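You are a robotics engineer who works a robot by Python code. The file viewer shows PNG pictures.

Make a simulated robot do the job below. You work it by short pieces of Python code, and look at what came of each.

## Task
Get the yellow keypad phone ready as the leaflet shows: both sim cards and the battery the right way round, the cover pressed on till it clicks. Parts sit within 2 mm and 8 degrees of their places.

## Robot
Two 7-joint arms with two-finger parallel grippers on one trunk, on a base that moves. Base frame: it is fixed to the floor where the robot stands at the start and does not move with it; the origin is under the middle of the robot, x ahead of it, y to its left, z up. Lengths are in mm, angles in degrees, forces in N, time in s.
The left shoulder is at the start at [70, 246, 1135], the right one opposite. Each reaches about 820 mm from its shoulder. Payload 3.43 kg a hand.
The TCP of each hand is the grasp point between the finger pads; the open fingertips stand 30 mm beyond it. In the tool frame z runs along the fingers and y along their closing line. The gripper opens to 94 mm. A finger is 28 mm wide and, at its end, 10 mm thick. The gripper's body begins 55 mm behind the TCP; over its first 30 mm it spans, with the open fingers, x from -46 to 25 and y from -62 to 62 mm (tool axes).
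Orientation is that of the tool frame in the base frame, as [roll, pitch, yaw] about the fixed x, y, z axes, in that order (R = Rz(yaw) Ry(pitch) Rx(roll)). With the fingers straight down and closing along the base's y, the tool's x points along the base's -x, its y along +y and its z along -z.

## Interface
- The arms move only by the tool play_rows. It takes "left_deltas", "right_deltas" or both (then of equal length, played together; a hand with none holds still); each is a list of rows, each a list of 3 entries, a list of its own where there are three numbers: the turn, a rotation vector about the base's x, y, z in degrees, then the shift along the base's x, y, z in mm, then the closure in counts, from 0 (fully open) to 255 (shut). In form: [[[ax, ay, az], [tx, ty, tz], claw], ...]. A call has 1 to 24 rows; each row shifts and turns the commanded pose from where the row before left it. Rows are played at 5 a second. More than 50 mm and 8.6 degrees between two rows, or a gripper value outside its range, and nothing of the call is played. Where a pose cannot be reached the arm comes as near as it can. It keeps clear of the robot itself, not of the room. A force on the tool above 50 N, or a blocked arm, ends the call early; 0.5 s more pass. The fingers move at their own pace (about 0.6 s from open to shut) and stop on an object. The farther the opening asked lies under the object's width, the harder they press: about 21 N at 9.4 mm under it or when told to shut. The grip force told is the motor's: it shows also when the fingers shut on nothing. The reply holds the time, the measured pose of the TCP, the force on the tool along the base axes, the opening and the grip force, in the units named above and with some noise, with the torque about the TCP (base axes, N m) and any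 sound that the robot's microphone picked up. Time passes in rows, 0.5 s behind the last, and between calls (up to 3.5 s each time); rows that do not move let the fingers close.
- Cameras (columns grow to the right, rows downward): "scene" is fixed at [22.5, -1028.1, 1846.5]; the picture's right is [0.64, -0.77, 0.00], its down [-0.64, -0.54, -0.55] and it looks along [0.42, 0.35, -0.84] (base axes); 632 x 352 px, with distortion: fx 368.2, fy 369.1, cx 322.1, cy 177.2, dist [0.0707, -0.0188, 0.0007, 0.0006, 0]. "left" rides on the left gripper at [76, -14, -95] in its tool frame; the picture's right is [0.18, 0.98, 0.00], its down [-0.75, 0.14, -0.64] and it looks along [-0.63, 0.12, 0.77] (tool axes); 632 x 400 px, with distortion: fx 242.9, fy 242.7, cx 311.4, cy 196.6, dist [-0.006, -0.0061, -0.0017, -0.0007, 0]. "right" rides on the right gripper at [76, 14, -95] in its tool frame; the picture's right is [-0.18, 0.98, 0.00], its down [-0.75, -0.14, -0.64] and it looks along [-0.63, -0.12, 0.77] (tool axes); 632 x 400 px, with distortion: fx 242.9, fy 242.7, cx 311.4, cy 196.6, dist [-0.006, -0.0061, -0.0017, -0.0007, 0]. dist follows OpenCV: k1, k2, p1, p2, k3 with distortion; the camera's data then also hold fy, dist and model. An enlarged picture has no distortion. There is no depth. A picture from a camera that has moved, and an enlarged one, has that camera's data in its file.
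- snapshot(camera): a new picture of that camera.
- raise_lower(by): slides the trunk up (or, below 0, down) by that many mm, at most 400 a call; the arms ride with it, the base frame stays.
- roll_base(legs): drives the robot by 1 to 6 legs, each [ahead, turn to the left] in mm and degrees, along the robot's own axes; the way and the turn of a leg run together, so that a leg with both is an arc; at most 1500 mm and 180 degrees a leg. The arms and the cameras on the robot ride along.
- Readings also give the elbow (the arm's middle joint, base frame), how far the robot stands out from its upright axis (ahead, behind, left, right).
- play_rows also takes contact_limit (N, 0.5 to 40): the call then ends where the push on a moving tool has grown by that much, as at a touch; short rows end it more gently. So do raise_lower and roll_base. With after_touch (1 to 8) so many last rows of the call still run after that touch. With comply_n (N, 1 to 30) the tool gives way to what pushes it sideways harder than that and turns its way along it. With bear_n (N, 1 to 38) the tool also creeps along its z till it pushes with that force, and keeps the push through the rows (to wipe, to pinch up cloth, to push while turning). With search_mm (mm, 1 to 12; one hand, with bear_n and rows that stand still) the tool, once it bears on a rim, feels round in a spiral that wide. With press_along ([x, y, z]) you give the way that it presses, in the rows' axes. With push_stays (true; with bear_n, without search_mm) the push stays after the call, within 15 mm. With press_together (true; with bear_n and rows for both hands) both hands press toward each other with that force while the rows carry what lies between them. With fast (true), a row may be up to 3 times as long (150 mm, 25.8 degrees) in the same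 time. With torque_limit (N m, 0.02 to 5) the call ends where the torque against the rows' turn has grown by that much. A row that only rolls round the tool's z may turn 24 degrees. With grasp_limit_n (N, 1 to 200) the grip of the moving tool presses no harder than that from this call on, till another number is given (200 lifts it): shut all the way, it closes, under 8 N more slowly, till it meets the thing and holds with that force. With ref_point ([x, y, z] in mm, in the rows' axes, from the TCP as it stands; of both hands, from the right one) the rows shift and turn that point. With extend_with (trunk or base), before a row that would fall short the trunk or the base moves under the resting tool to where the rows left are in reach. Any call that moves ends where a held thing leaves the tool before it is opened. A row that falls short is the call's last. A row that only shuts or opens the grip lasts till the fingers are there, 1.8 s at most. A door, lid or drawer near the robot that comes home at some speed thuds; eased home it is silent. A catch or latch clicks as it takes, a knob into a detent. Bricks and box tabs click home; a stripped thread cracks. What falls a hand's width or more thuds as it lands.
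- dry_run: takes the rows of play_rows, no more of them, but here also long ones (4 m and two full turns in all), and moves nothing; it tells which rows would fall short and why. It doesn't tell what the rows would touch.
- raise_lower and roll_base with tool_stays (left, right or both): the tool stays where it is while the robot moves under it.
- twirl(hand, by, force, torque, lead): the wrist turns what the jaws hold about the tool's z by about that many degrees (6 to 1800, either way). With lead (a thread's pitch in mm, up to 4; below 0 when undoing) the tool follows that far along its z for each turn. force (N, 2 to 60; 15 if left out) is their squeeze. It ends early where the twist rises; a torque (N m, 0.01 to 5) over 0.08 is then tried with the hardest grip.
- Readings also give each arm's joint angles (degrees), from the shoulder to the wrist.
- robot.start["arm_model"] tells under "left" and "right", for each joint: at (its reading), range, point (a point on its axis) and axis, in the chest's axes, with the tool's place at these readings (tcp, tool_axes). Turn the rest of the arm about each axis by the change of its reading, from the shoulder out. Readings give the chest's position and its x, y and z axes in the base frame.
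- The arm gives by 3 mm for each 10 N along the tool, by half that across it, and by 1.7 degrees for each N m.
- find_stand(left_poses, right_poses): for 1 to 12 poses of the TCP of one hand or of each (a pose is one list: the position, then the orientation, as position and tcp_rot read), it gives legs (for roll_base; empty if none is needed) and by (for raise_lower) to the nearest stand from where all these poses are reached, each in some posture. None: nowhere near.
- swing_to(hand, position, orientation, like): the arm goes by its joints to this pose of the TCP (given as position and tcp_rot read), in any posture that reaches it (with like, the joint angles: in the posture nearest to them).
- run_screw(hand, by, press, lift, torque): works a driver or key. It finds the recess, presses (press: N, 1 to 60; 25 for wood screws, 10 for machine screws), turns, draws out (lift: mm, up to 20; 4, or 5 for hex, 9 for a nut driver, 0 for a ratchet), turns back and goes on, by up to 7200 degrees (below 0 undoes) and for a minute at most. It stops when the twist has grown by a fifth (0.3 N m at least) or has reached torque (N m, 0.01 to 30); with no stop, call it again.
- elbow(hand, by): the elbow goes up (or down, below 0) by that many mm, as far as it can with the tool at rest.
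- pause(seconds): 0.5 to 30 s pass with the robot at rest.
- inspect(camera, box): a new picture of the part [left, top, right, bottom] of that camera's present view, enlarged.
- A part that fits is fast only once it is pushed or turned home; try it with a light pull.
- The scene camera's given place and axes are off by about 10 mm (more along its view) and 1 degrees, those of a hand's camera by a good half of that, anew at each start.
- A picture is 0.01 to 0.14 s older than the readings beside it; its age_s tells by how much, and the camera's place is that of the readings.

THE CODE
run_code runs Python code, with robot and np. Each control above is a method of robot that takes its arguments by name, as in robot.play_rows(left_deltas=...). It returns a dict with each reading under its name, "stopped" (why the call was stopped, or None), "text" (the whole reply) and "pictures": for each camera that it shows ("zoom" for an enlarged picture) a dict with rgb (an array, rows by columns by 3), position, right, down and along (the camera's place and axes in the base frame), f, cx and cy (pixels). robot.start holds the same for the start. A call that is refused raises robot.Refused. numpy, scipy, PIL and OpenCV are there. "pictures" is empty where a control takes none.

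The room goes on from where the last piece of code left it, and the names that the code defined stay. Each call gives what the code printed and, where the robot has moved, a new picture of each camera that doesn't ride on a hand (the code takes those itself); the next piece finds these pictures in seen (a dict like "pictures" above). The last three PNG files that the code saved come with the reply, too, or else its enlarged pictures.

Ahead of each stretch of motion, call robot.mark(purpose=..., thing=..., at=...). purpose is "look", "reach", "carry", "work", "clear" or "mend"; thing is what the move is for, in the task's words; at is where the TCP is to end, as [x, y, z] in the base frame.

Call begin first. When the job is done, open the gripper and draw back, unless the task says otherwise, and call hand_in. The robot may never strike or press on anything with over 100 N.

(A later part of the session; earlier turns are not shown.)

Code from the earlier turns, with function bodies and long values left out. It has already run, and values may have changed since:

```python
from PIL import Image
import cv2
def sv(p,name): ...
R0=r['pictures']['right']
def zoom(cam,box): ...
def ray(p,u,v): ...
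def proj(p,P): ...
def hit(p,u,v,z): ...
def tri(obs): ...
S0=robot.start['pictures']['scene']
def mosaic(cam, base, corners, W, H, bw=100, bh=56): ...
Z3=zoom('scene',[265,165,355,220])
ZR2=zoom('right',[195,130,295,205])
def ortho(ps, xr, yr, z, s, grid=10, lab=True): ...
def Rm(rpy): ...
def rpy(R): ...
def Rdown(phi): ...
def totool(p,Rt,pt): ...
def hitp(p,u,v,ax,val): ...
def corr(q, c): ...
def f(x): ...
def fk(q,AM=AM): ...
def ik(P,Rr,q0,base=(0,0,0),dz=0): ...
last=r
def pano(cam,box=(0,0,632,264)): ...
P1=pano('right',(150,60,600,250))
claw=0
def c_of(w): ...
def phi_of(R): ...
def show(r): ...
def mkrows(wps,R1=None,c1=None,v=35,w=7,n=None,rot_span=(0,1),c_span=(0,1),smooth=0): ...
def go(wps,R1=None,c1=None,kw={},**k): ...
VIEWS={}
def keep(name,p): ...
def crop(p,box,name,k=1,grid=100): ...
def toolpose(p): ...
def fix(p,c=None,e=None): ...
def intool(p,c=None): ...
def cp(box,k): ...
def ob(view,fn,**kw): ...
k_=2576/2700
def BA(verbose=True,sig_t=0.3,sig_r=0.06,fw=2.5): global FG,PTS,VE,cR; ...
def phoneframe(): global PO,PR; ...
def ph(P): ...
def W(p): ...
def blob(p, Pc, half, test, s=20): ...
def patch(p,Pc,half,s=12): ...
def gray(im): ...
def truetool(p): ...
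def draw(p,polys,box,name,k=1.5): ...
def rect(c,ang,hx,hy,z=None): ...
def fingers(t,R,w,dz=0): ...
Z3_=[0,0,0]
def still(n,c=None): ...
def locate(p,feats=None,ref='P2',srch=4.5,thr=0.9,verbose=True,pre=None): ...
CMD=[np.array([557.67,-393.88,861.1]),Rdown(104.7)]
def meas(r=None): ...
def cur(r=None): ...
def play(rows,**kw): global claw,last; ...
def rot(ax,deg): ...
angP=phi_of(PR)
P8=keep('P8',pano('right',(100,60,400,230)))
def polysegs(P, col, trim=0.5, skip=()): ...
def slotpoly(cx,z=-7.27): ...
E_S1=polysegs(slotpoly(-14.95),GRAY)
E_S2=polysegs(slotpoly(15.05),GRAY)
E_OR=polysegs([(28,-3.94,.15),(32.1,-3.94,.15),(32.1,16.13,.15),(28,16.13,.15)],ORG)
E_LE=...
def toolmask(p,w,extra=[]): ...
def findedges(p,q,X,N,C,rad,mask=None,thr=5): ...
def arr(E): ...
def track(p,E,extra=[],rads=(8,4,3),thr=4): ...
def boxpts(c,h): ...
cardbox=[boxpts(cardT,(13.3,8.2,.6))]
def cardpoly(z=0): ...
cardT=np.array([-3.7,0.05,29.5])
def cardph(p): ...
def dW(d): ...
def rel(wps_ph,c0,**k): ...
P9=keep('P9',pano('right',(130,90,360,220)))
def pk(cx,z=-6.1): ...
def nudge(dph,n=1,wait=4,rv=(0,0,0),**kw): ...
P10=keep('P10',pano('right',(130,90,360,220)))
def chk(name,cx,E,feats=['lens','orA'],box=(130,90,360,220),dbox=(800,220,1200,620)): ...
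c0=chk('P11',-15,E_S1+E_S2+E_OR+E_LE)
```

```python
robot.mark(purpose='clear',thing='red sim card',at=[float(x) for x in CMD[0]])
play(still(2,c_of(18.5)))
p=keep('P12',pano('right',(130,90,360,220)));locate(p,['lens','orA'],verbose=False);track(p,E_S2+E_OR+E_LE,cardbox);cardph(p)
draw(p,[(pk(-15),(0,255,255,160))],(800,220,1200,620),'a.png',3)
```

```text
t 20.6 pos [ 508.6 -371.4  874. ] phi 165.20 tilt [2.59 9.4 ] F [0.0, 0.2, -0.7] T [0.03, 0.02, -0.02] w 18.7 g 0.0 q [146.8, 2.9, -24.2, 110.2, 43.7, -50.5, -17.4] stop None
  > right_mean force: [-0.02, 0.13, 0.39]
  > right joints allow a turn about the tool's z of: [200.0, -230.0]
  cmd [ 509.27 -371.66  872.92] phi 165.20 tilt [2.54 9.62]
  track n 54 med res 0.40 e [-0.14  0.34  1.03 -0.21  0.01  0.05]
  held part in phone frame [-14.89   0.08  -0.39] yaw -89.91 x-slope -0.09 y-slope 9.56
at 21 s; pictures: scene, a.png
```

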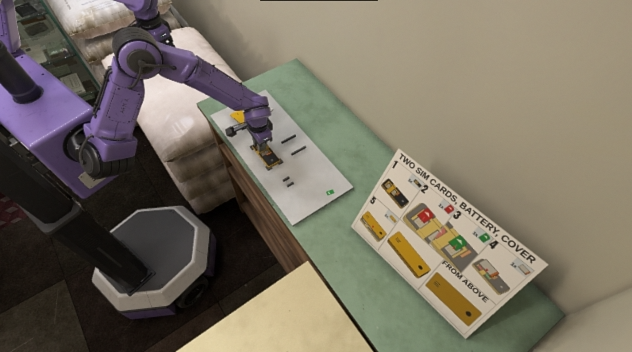

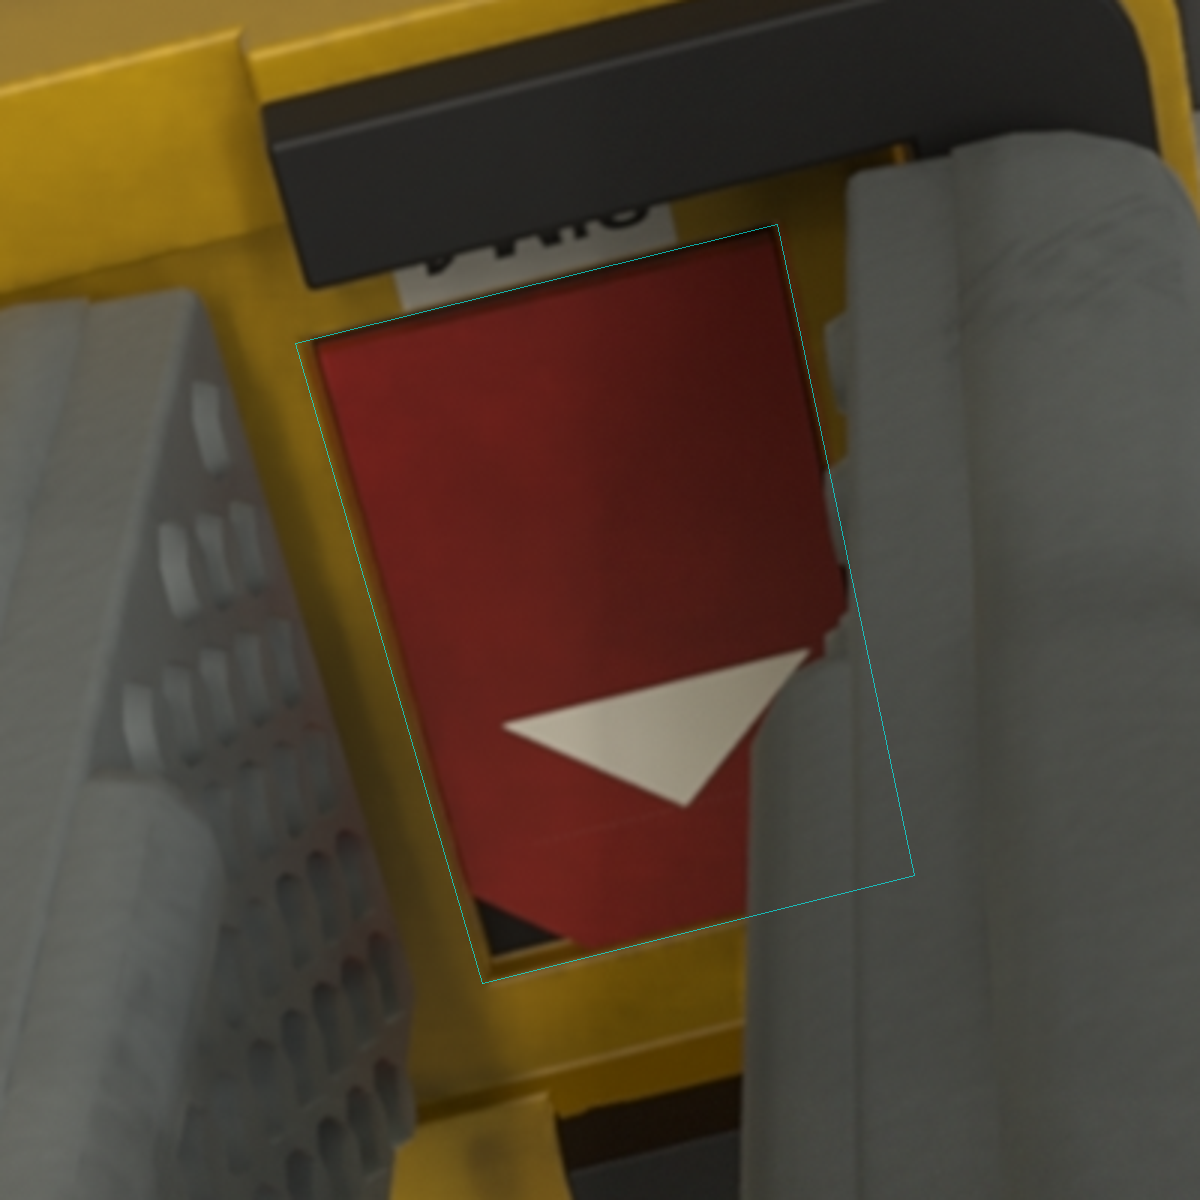

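```python
g_=cp((800,220),3);q=fix(p,e=p['e'])
print([ph(hit(q,*g_(*uv),PO[2]-6.45)) for uv in[(316,352),(768,238),(474,895),(590,951)]])
q=fix(ZR2,e=VE['ZR1']);G=[hit(q,u-.5,v-.5,831.9) for u,v in[(250,230.5),(287,240),(295,197.5),(288.5,189),(259,182)]];print(G)
q=fix(P1,e=VE['P1']);print([hit(q,u/k_-.5,v/k_-.5,831.9) for u,v in[(412,636),(418.5,580),(409,568.5),(371,559.5)]])
ag=(G[4]-G[0])+(G[2]-G[1]);angG=np.degrees(np.arctan2(ag[1],ag[0]));cG=(G[0]+G[1])/2+12.5*ag/np.linalg.norm(ag);print(angG,cG)
# leaflet corners: scene camera corrected by a shift at the green card
sG=hit(Z3,446,174,831.9);off=cG-sG;print('scene offset',off)
print('leaflet bottom-left',hit(S0,350,227,823)+off,'bottom-right',hit(S0,466,339,823)+off,'top-left',[hit(S0,399,148,z)+off for z in(950,1000,1030)])
print('leaflet bl from hand cam',hit(fix(R0),174,157,823))
p0=CMD[0];tg=np.r_[cG[:2],875.]
rows=mkrows([p0-CMD[1][:,2]*40,tg+[0,0,30],tg],Rdown(angG),c_of(26),v=32,rot_span=(0.2,0.9),c_span=(0.25,0.6),smooth=2)
print(len(rows),robot.dry_run(right_deltas=rows)['text'])
```

```text
[array([ -7.55, -12.32,  -6.45]), array([-22.62, -12.39,  -6.45]), array([-7.56,  9.5 , -6.45]), array([-11.01,  13.05,  -6.45])]
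[array([ 533.68, -679.65,  831.9 ]), array([ 541.05, -666.42,  831.9 ]), array([ 521.71, -655.53,  831.9 ]), array([ 517.36, -656.62,  831.9 ]), array([ 512.03, -667.02,  831.9 ])]
[array([ 541.38, -666.14,  831.9 ]), array([ 521.77, -655.38,  831.9 ]), array([ 517.26, -656.58,  831.9 ]), array([ 512.03, -666.87,  831.9 ])]
150.1596865950098 [ 526.52 -666.81  831.9 ]
scene offset [22.06 -5.35  0.  ]
leaflet bottom-left [ 473.74 -786.96  823.  ] bottom-right [  415.82 -1199.27   823.  ] top-left [array([ 726.51, -771.73,  950.  ]), array([ 688.47, -786.33, 1000.  ]), array([ 665.65, -795.08, 1030.  ])]
leaflet bl from hand cam [ 476.18 -788.54  823.  ]
14 every row is in reach
at 21 s; pictures: scene
```

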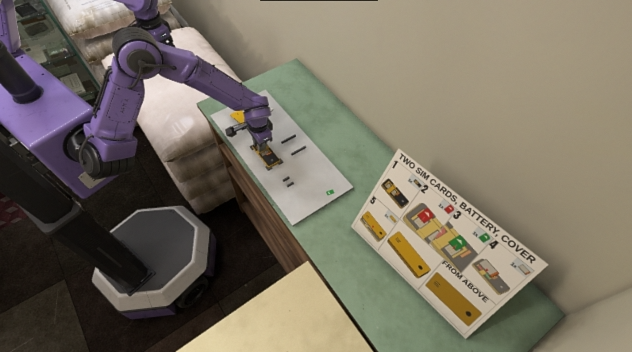

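```python
robot.mark(purpose='reach',thing='green sim card',at=[float(cG[0]),float(cG[1]),861])
tg=np.r_[cG[:2],870.]
rows=mkrows([p0-CMD[1][:,2]*45,tg+[0,0,35],tg],Rdown(angG),c_of(24),n=17,rot_span=(0.2,0.9),c_span=(0.25,0.6),smooth=2)
print(np.cumsum([r_[1] for r_ in rows],0)[:5])
play(rows+still(2))
p=keep('G1',pano('right',(200,100,360,210)));crop(p,(100,50,900,660),'a.png',1.8);print(toolpose(p)[0])
```

```text
[[ -0.16  -0.62   3.65]
 [ -0.66  -2.49  14.58]
 [ -0.87 -11.35  28.61]
 [  0.17 -34.22  36.34]
 [  1.63 -59.2   39.06]]
t 25.3 pos [ 527.  -665.5  871.8] phi 150.20 tilt [ 0.31 -0.06] F [-0.2, 0.3, -0.5] T [-0.02, 0.01, 0.01] w 18.5 g 0.1 q [122.1, 31.9, -38.6, 55.2, 41.4, -75.9, -3.6] stop None
  > right_mean force: [-0.07, 0.16, -0.35]
  > right joints allow a turn about the tool's z of: [180.0, -200.0]
  cmd [ 526.52 -666.81  870.  ] phi 150.16 tilt [-0.  0.]
[ 525.22 -664.86  871.69]
at 25 s; pictures: scene, a.png
```

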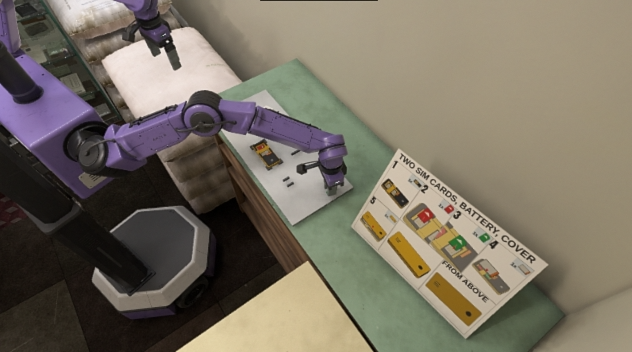

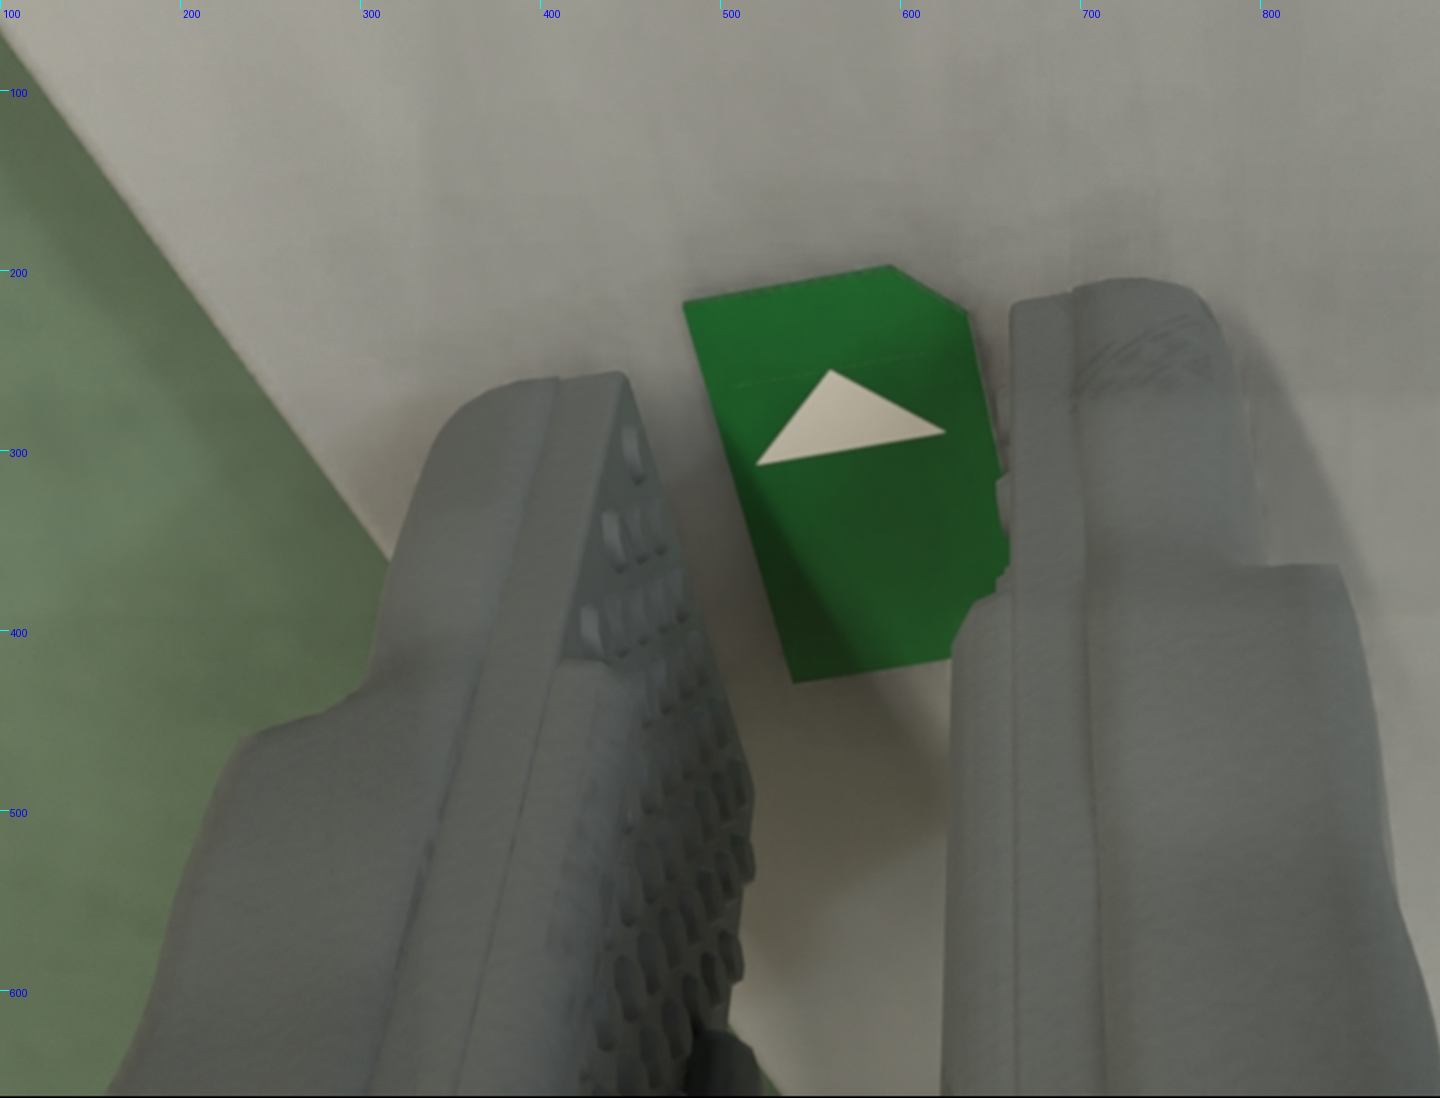

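```python
g_=cp((100,50),1.8);qt=intool(p)
uvs=[(683,309),(891,270),(966,317),(792,684),(755,465),(830,369),(947,432)]
for z_ in(39,40,41): print(z_,[hitp(qt,*g_(*uv),2,z_)[:2] for uv in uvs])
```

```text
39 [array([12.28, -8.25]), array([12.45,  3.34]), array([9.02, 6.78]), array([-12.69,  -8.18]), array([ 2.25, -6.74]), array([ 7.32, -1.21]), array([2.32, 4.38])]
40 [array([11.82, -8.47]), array([11.99,  3.21]), array([8.53, 6.68]), array([-13.34,  -8.39]), array([ 1.71, -6.94]), array([ 6.82, -1.37]), array([1.78, 4.26])]
41 [array([11.35, -8.69]), array([11.52,  3.08]), array([8.04, 6.57]), array([-14.  ,  -8.61]), array([ 1.17, -7.15]), array([ 6.32, -1.54]), array([1.24, 4.14])]
at 25 s; pictures: none, as the robot has not moved
```

```python
d=CMD[1]@np.array([-0.5,-0.8,0]);claw=c_of(22)
play([[Z3_,[float(d[0]),float(d[1]),-3.5],claw],[Z3_,[0,0,-3.5],claw],[Z3_,[0,0,-2.2],claw],[Z3_,[0,0,-1.2],claw]]+still(4))
p=keep('G2',pano('right',(200,100,360,210)));crop(p,(300,150,800,550),'a.png',2.6)
```

```text
t 26.9 pos [ 526.9 -667.3  862.8] phi 150.20 tilt [ 0.31 -0.06] F [1.3, -1.7, 3.2] T [-0.02, -0.04, 0.0] w 22.6 g 0.1 q [120.8, 32.5, -37.9, 54.6, 41.4, -74.9, -4.0] stop None
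  > right_mean force: [0.77, -0.95, 2.17]
  > right joints allow a turn about the tool's z of: [180.0, -200.0]
  cmd [ 526.56 -667.76  859.6 ] phi 150.16 tilt [-0.  0.]
at 27 s; pictures: scene, a.png
```

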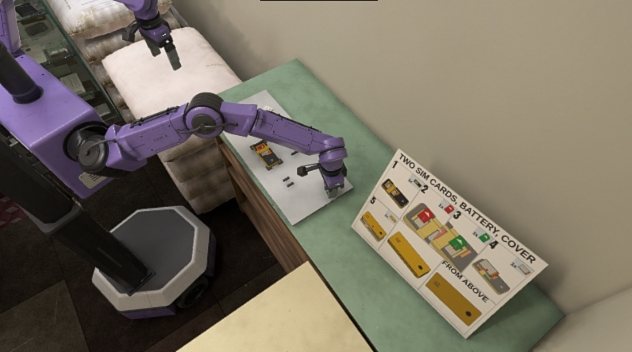

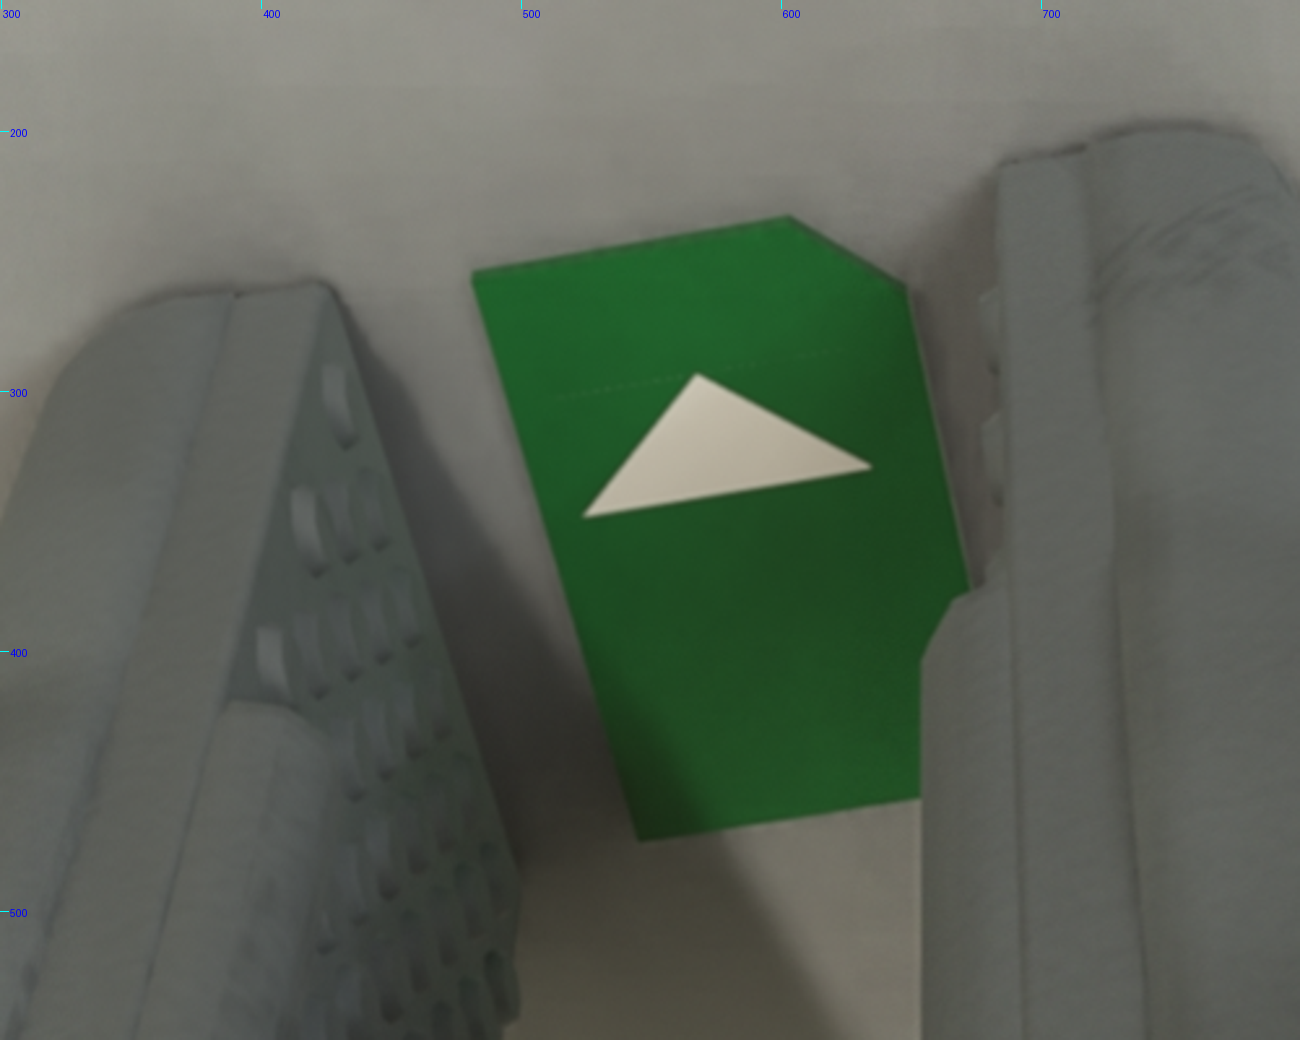

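```python
g_=cp((300,150),2.6);qt=intool(p)
print([hitp(qt,*g_(*uv),2,29.2)[:2] for uv in[(472,282),(790,223),(907,293),(638,842),(581,518),(697,373),(873,467)]])
play([[Z3_,[0,0,0.3],claw]]+still(3,255),grasp_limit_n=4)
p=keep('G3',pano('right',(200,100,360,210)));crop(p,(300,150,800,550),'a.png',2.6)
```

```text
[array([13.22, -6.87]), array([13.4 ,  4.68]), array([9.99, 8.21]), array([-11.69,  -6.77]), array([ 3.13, -5.41]), array([8.23, 0.16]), array([3.27, 5.66])]
t 28.7 pos [ 526.6 -666.9  862.8] phi 150.10 tilt [ 0.31 -0.06] F [-0.6, -0.1, 2.9] T [0.01, 0.01, -0.01] w 14.6 g 3.9 q [120.8, 32.5, -37.8, 54.6, 41.3, -75.0, -4.0] stop None
  > right_mean force: [0.09, 0.13, 2.88]
  > right joints allow a turn about the tool's z of: [180.0, -200.0]
  cmd [ 526.56 -667.76  859.9 ] phi 150.16 tilt [-0.  0.]
at 29 s; pictures: scene, a.png
```

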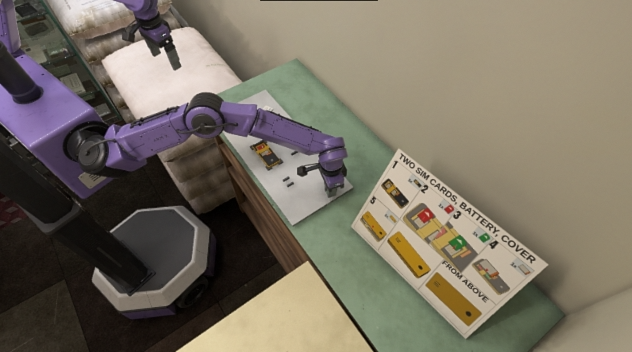

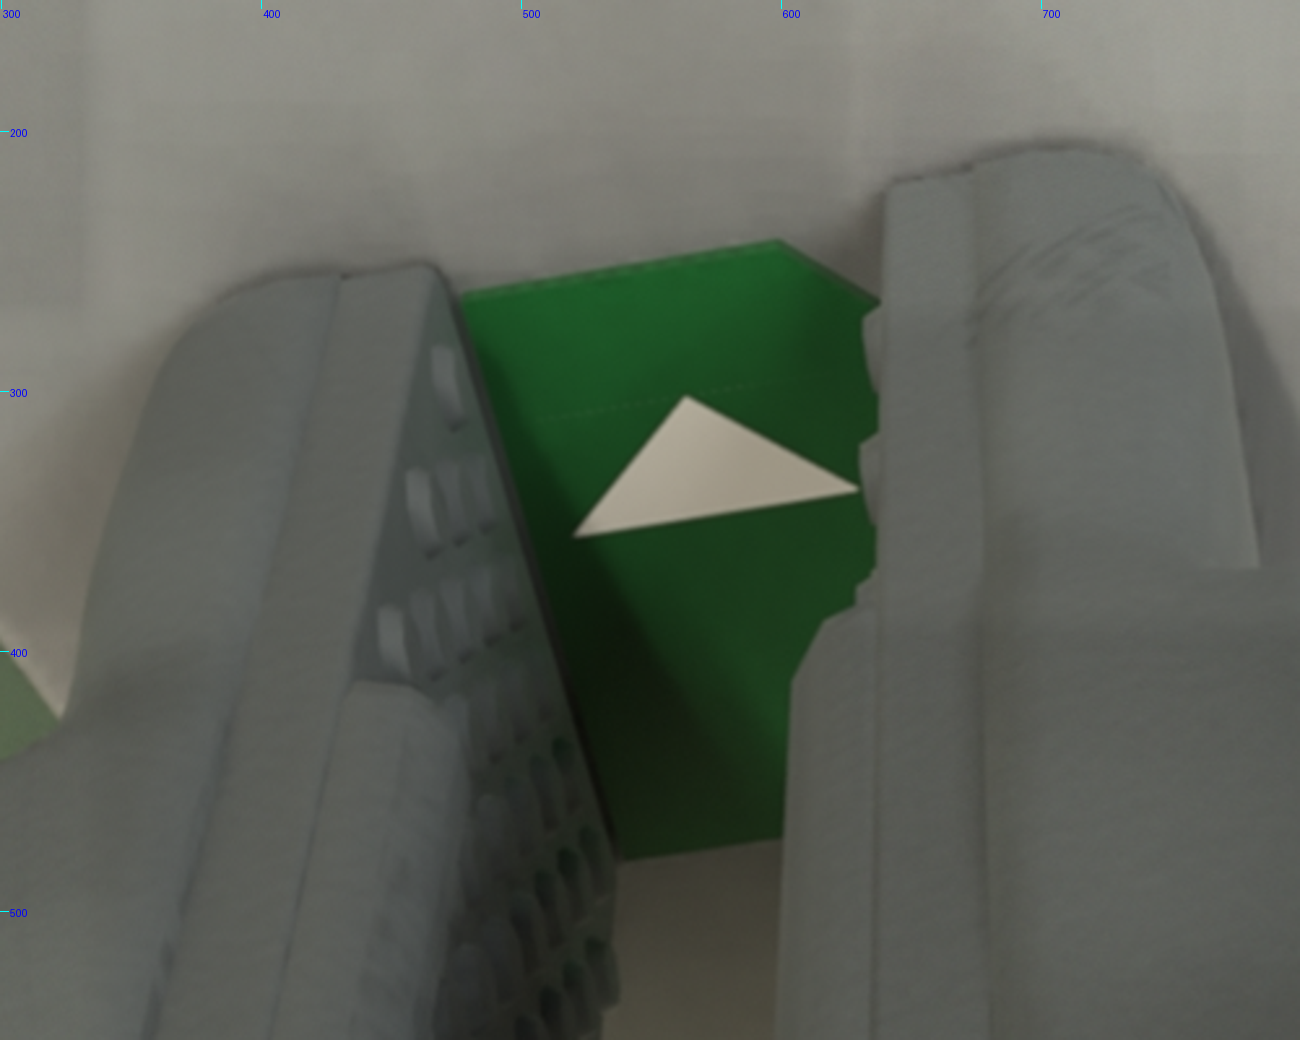

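```python
g_=cp((300,150),2.6);qt=intool(p)
print([hitp(qt,*g_(*uv),2,29.2)[:2] for uv in[(461,303),(779,247),(624,862),(571,538),(686,395),(861,489)]])
cardT=np.array([0.0,0.05,29.5]);cardbox=[boxpts(cardT,(13.3,8.2,.6))]
R2=rot(PR[:,1],-10.5)@Rdown(angP+90);print(R2[:,1]@PR)
tgt=W((15,0,8))-R2@cardT;p0=CMD[0]
rows=mkrows([p0+[0,0,50],tgt+[0,0,30],tgt],R2,n=30,rot_span=(0.07,0.95),smooth=2)
print(max(np.linalg.norm(r_[0]) for r_ in rows),np.sum([r_[0] for r_ in rows],0))
def merge(rows,k=2): return [[list(map(float,np.sum([r_[0] for r_ in rows[i:i+k]],0))),list(map(float,np.sum([r_[1] for r_ in rows[i:i+k]],0))),rows[i][2]] for i in range(0,len(rows),k)]
print(robot.dry_run(right_deltas=merge(rows))['text'])
```

```text
[array([12.49, -7.47]), array([12.57,  4.11]), array([-12.55,  -7.54]), array([ 2.36, -5.98]), array([ 7.43, -0.43]), array([2.44, 5.05])]
[ 0.98 -0.    0.18]
7.8133884912568465 [  -5.78  -14.09 -164.31]
every row is in reach
at 29 s; pictures: scene
```

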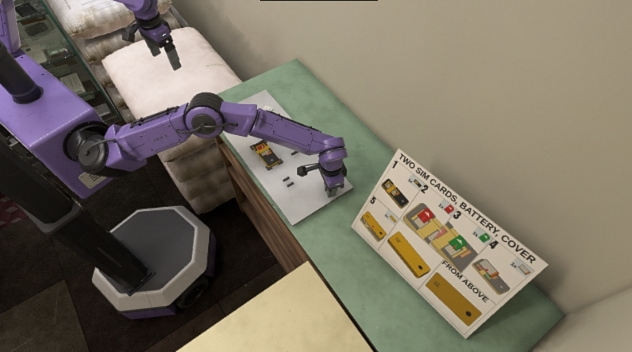

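```python
def ease(t,a=0.2):
    t=np.clip(t,0,1);vm=1/(1-a)
    return np.where(t<a,vm*t*t/(2*a),np.where(t>1-a,1-vm*(1-t)**2/(2*a),vm*(t-a/2)))
rows=mkrows([p0+[0,0,50],tgt+[0,0,30],tgt],R2,n=24,smooth=2)
rv=np.sum([r_[0] for r_ in rows],0);sr=np.diff(ease((np.linspace(0,1,25)-0.06)/0.94,0.12))
for r_,s_ in zip(rows,sr): r_[0]=[float(x) for x in rv*s_]
print(max(np.linalg.norm(r_[0]) for r_ in rows))
robot.mark(purpose='carry',thing='green sim card',at=[float(x) for x in W((15,0,-1))-R2@cardT])
play(rows+still(3))
p=keep('G4',pano('right',(130,60,500,230)));locate(p,['lens','orA','orB']);track(p,E_S2+E_OR+E_LE,cardbox);c0=cardph(p);print((truetool(p)[0]-CMD[0])@PR)
draw(p,[(pk(-15),(0,255,255,160)),(pk(15),(0,255,255,160))],(300,150,1800,950),'a.png',1)
crop(p,(480,380,1180,880),'b.png',2,50)
```

```text
8.312115416230682
t 30.8 pos [ 521.  -616.1  906.9] phi 112.10 tilt [ 2.93 -2.69] F [0.9, -0.2, 0.0] T [-0.01, -0.03, 0.02] w 0.0 g 17.0 q [131.0, 17.5, -46.6, 75.6, 47.9, -67.1, 26.9] stop stopped in row 8 (right hand): the held thing left the tool; the commanded pose is now the measured one
  > right joints allow a turn about the tool's z of: [150.0, -260.0]
  > stopped in row 8 (right hand): the held thing left the tool; the commanded pose is now the measured one
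  cmd [ 521.  -616.1  906.9] phi 112.10 tilt [ 2.93 -2.69]

  e [0. 0. 0. 0. 0. 0.] res []
numpy/_core/fromnumeric.py:3860: RuntimeWarning: Mean of empty slice.
  return _methods._mean(a, axis=axis, dtype=dtype,
numpy/_core/_methods.py:144: RuntimeWarning: invalid value encountered in scalar divide
  ret = ret.dtype.type(ret / rcount)
  track n 0 med res nan e [0. 0. 0. 0. 0. 0.]
  held part in phone frame [224.65  73.55  30.59] yaw -143.18 x-slope -3.43 y-slope 1.73
[-0.31  0.56 -2.88]
at 31 s; pictures: scene, a.png, b.png
```

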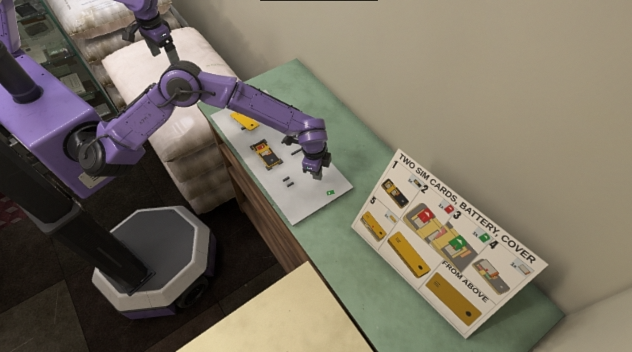

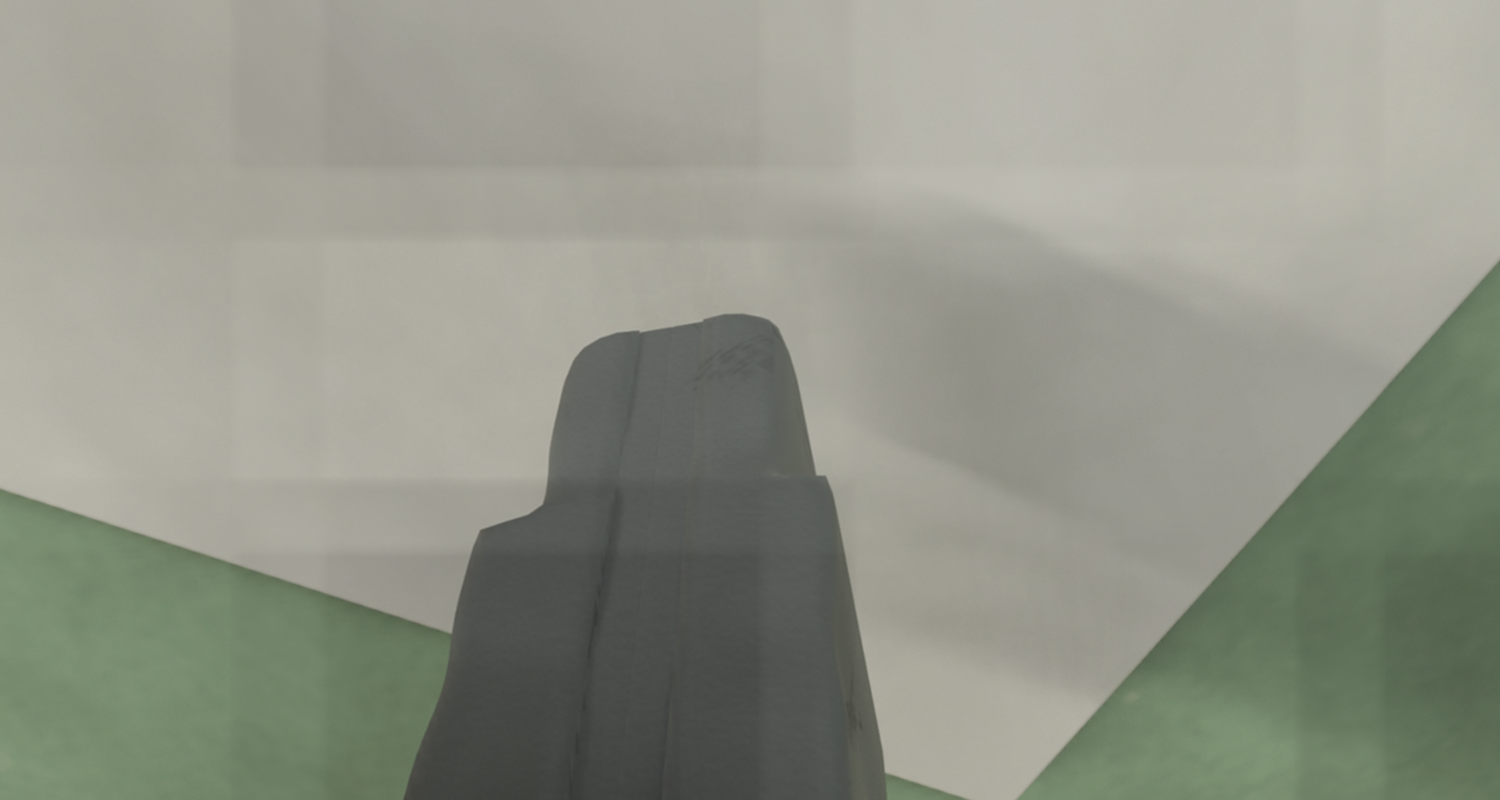

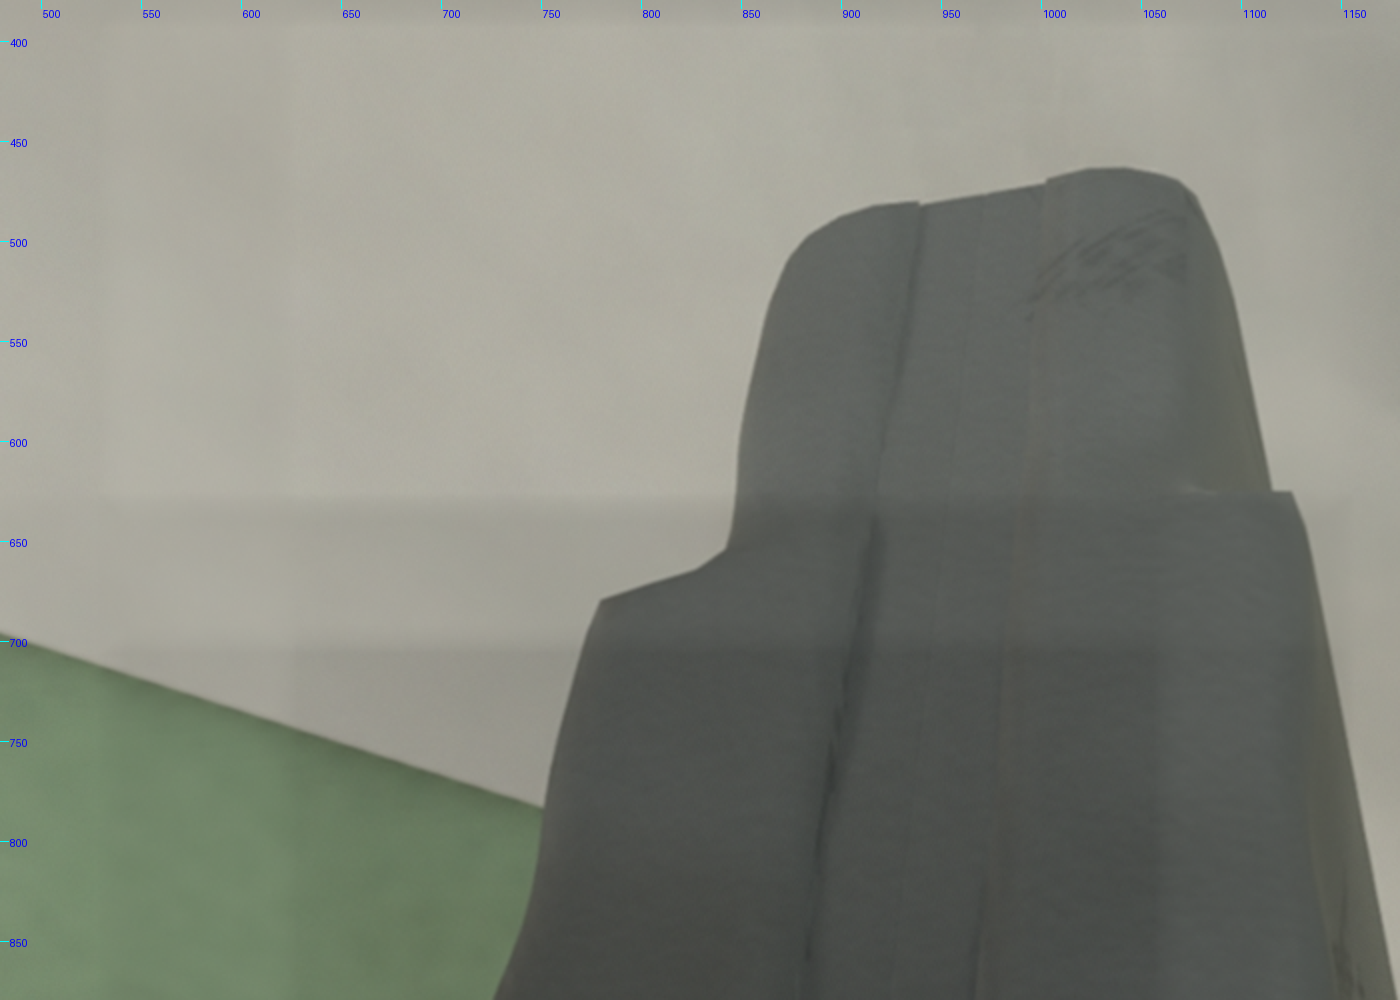

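```python
Z3b=zoom('scene',[265,165,355,220]); sv(Z3b,'a.png')
def gm(p):
    im=p['rgb'].astype(int);m=((im[...,1]-im[...,0]>50)&(im[...,1]-im[...,2]>45)).astype(np.uint8)
    cs,_=cv2.findContours(m,cv2.RETR_EXTERNAL,cv2.CHAIN_APPROX_NONE);c_=max(cs,key=cv2.contourArea)[:,0]
    P=np.array([hit(p,u,v,831.9)[:2] for u,v in c_]);return cv2.minAreaRect(P.astype(np.float32))
print(gm(Z3),gm(Z3b))
sv(robot.snapshot(camera='right')['pictures']['right'],'b.png')
```

```text
((504.298095703125, -660.6088256835938), (14.270383834838867, 24.119165420532227), 60.79318618774414) ((504.12493896484375, -661.6912841796875), (13.8676118850708, 23.81589126586914), 53.98513412475586)
at 31 s; pictures: a.png, b.png
```

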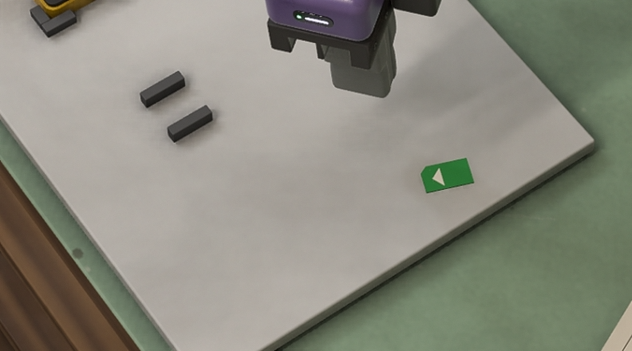

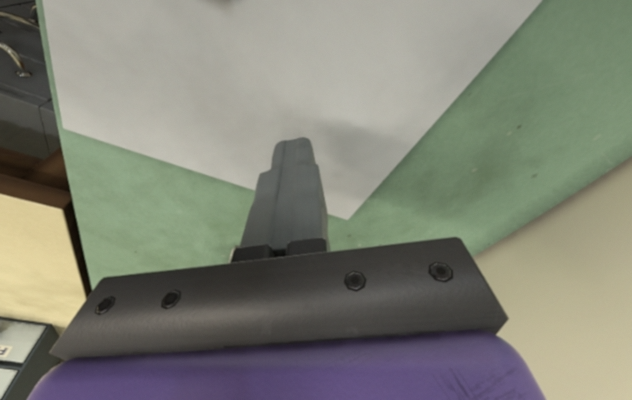

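```python
def common(p,box=(1600,780,1920,1140)):
    ox=311.4*6-p['cx'];oy=196.6*6-p['cy'];return p['rgb'][int(round(box[1]-oy)):int(round(box[3]-oy)),int(round(box[0]-ox)):int(round(box[2]-ox))]
ims=[common(VIEWS[n]) for n in('P7','P8','G3')]
I=np.concatenate(ims,1).astype(float);I=(np.clip(I/150,0,1)**0.7*255).astype(np.uint8)
Image.fromarray(I).resize((1920,720),Image.BICUBIC).save('a.png')
def shift(a_,b_,box):
    T=cv2.cvtColor(a_[box[1]:box[3],box[0]:box[2]],cv2.COLOR_RGB2GRAY).astype(np.float32);J=cv2.cvtColor(b_[box[1]-8:box[3]+8,box[0]-8:box[2]+8],cv2.COLOR_RGB2GRAY).astype(np.float32)
    hp=lambda x:cv2.GaussianBlur(x,(0,0),1)-cv2.GaussianBlur(x,(0,0),4)
    M=cv2.matchTemplate(hp(J),hp(T),cv2.TM_CCOEFF_NORMED);M=cv2.resize(M,None,fx=9,fy=9,interpolation=cv2.INTER_CUBIC);j,i=np.unravel_index(M.argmax(),M.shape);return round((i-4)/9-8,2),round((j-4)/9-8,2),round(float(M.max()),2)
big=lambda n:common(VIEWS[n],(1500,780,2000,1250))
for n in('P8','P11','G3'): print(n,shift(big('P7'),big(n),(90,110,165,260)),shift(big('P7'),big(n),(352,50,440,130)))
print(last['right_joint angles'],last['chest position'])
```

```text
P8 (np.float64(0.67), np.float64(2.22), 0.74) (np.float64(1.33), np.float64(-0.56), 0.67)
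P11 (np.float64(0.56), np.float64(2.44), 0.76) (np.float64(2.33), np.float64(-1.33), 0.61)
G3 (np.float64(1.22), np.float64(0.44), 0.82) (np.float64(0.33), np.float64(-0.56), 0.74)
[131.0, 17.5, -46.6, 75.6, 47.9, -67.1, 26.9] [53.6, -0.4, 1074.0]
at 31 s; pictures: a.png
```

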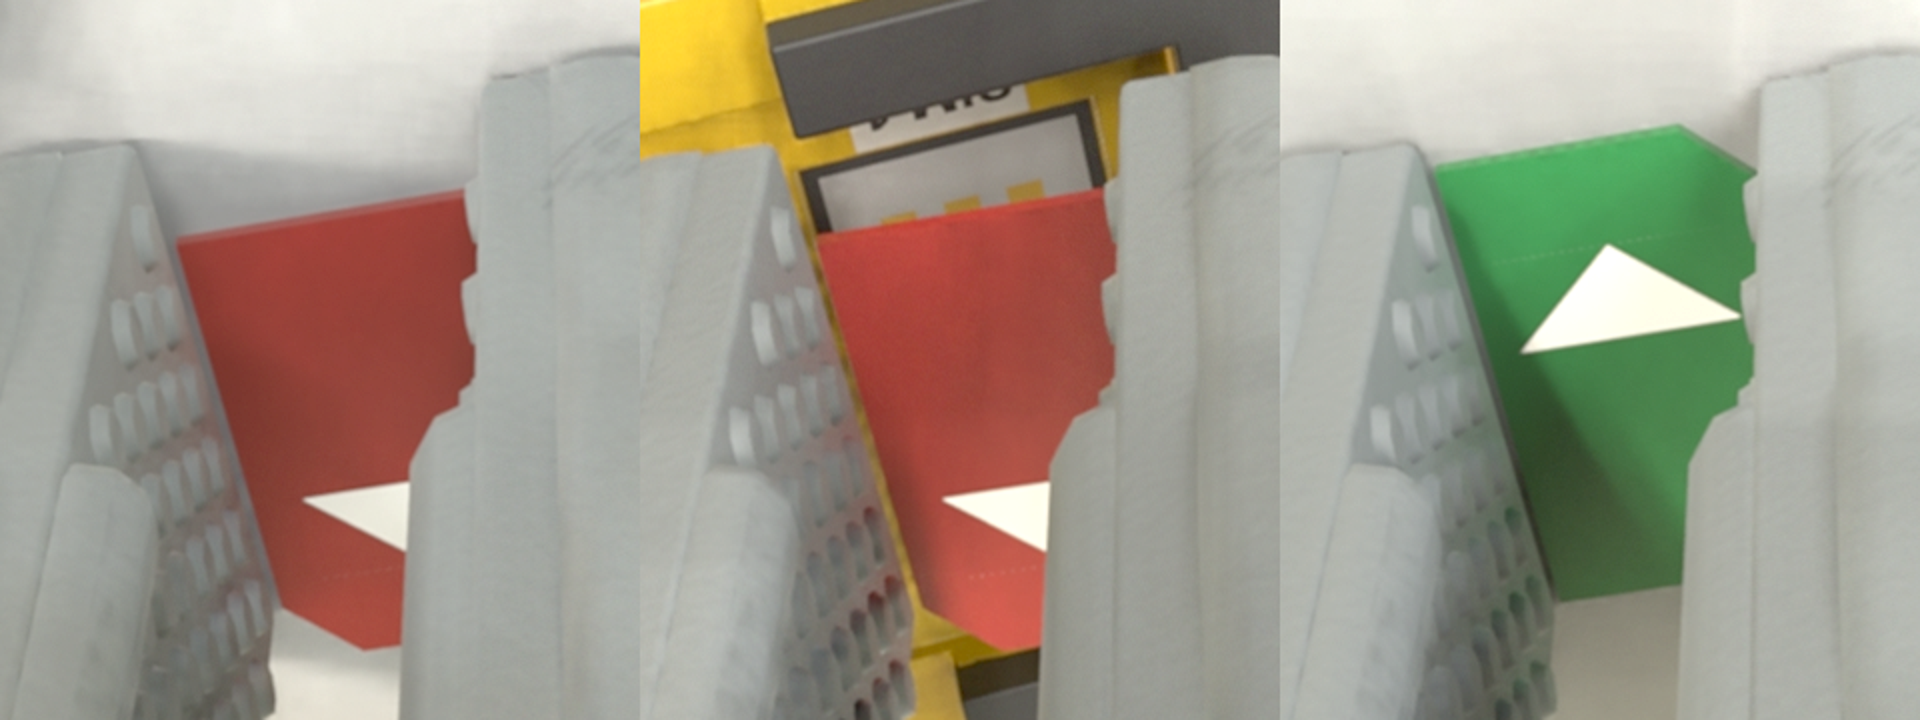

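```python
def setclaw(rows,c,i0):
    for i,r_ in enumerate(rows): r_[2]=c if i>=i0 else claw
    return rows
cG2=cG+[-0.2,-1.1,0];angG2=angG-6.8
robot.mark(purpose='mend',thing='green sim card',at=[float(cG2[0]),float(cG2[1]),861])
tg=np.r_[cG2[:2],868.]
play(setclaw(mkrows([tg+[0,0,15],tg],Rdown(angG2),n=8,smooth=2),c_of(23),0)+still(2,c_of(23)))
p=keep('G5',pano('right',(200,100,360,210)));crop(p,(300,150,800,550),'a.png',2.6);print(toolpose(p)[0],np.degrees(toolpose(p)[1][:2,2]))
```

```text
t 33.5 pos [ 526.  -666.8  868.7] phi 143.50 tilt [ 0.02 -0.14] F [-0.2, 0.1, 0.3] T [-0.01, 0.02, -0.01] w 22.9 g 0.0 q [121.3, 32.3, -38.3, 54.2, 41.7, -76.4, 3.4] stop None
  > right_mean force: [0.23, -0.07, 0.08]
  > right joints allow a turn about the tool's z of: [170.0, -210.0]
  cmd [ 526.32 -667.91  868.  ] phi 143.36 tilt [-0.  0.]
[ 526.12 -667.45  868.49] [-0.04  0.07]
at 33 s; pictures: scene, a.png
```

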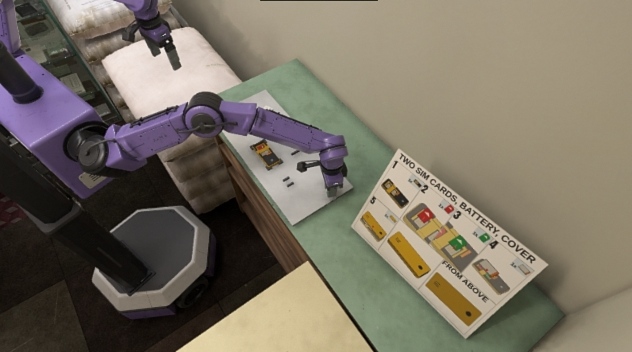

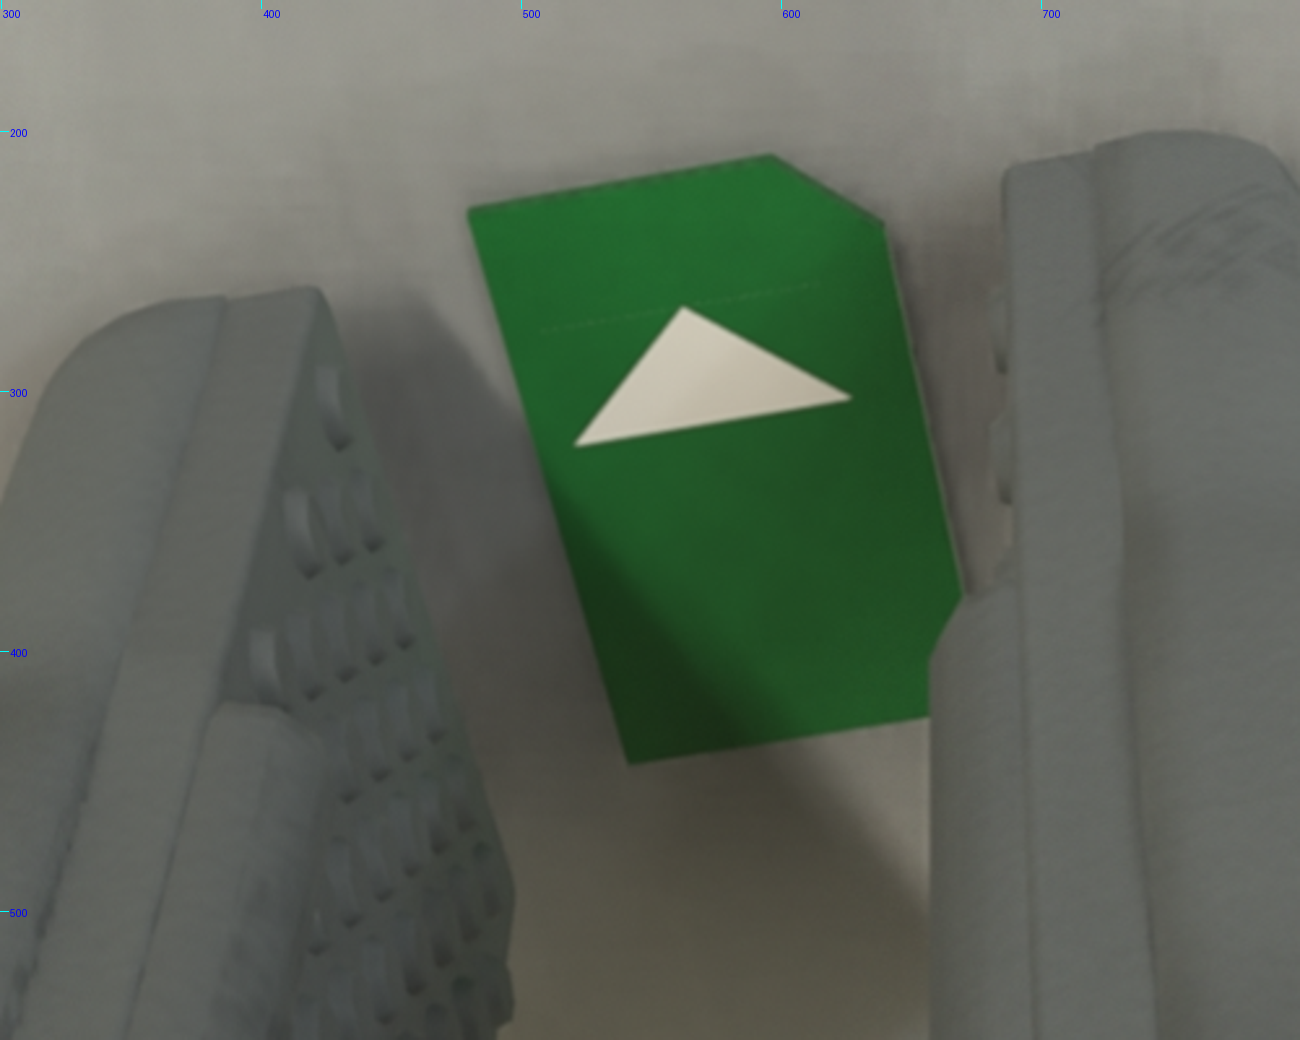

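```python
g_=cp((300,150),2.6);qt=intool(p)
for z_ in(35,36,37): print(z_,[hitp(qt,*g_(*uv),2,z_)[:2] for uv in[(468,217),(772,161),(884,228),(628,765),(573,447),(682,306),(853,397)]])
play([[Z3_,[0,0,-3.0],claw],[Z3_,[0,0,-2.5],claw],[Z3_,[0,0,-1.3],claw]]+still(4))
p=keep('G6',pano('right',(200,100,360,210)));crop(p,(300,150,800,550),'a.png',2.6)
```

```text
35 [array([12.94, -7.64]), array([13.08,  3.79]), array([9.73, 7.28]), array([-11.88,  -7.57]), array([ 2.9 , -6.19]), array([ 7.98, -0.74]), array([3.06, 4.79])]
36 [array([12.47, -7.86]), array([12.61,  3.66]), array([9.23, 7.18]), array([-12.55,  -7.79]), array([ 2.35, -6.4 ]), array([ 7.47, -0.9 ]), array([2.51, 4.66])]
37 [array([12.  , -8.08]), array([12.14,  3.53]), array([8.73, 7.08]), array([-13.22,  -8.01]), array([ 1.8 , -6.61]), array([ 6.96, -1.07]), array([1.96, 4.54])]
t 34.9 pos [ 527.3 -666.6  862. ] phi 143.50 tilt [ 0.02 -0.14] F [0.2, 0.2, 1.9] T [0.02, 0.0, -0.01] w 22.9 g 0.0 q [120.5, 32.5, -37.9, 54.2, 41.6, -75.5, 3.0] stop None
  > right_mean force: [0.07, -0.12, 0.25]
  > right joints allow a turn about the tool's z of: [170.0, -200.0]
  cmd [ 526.32 -667.91  861.2 ] phi 143.36 tilt [-0.  0.]
at 35 s; pictures: scene, a.png
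```

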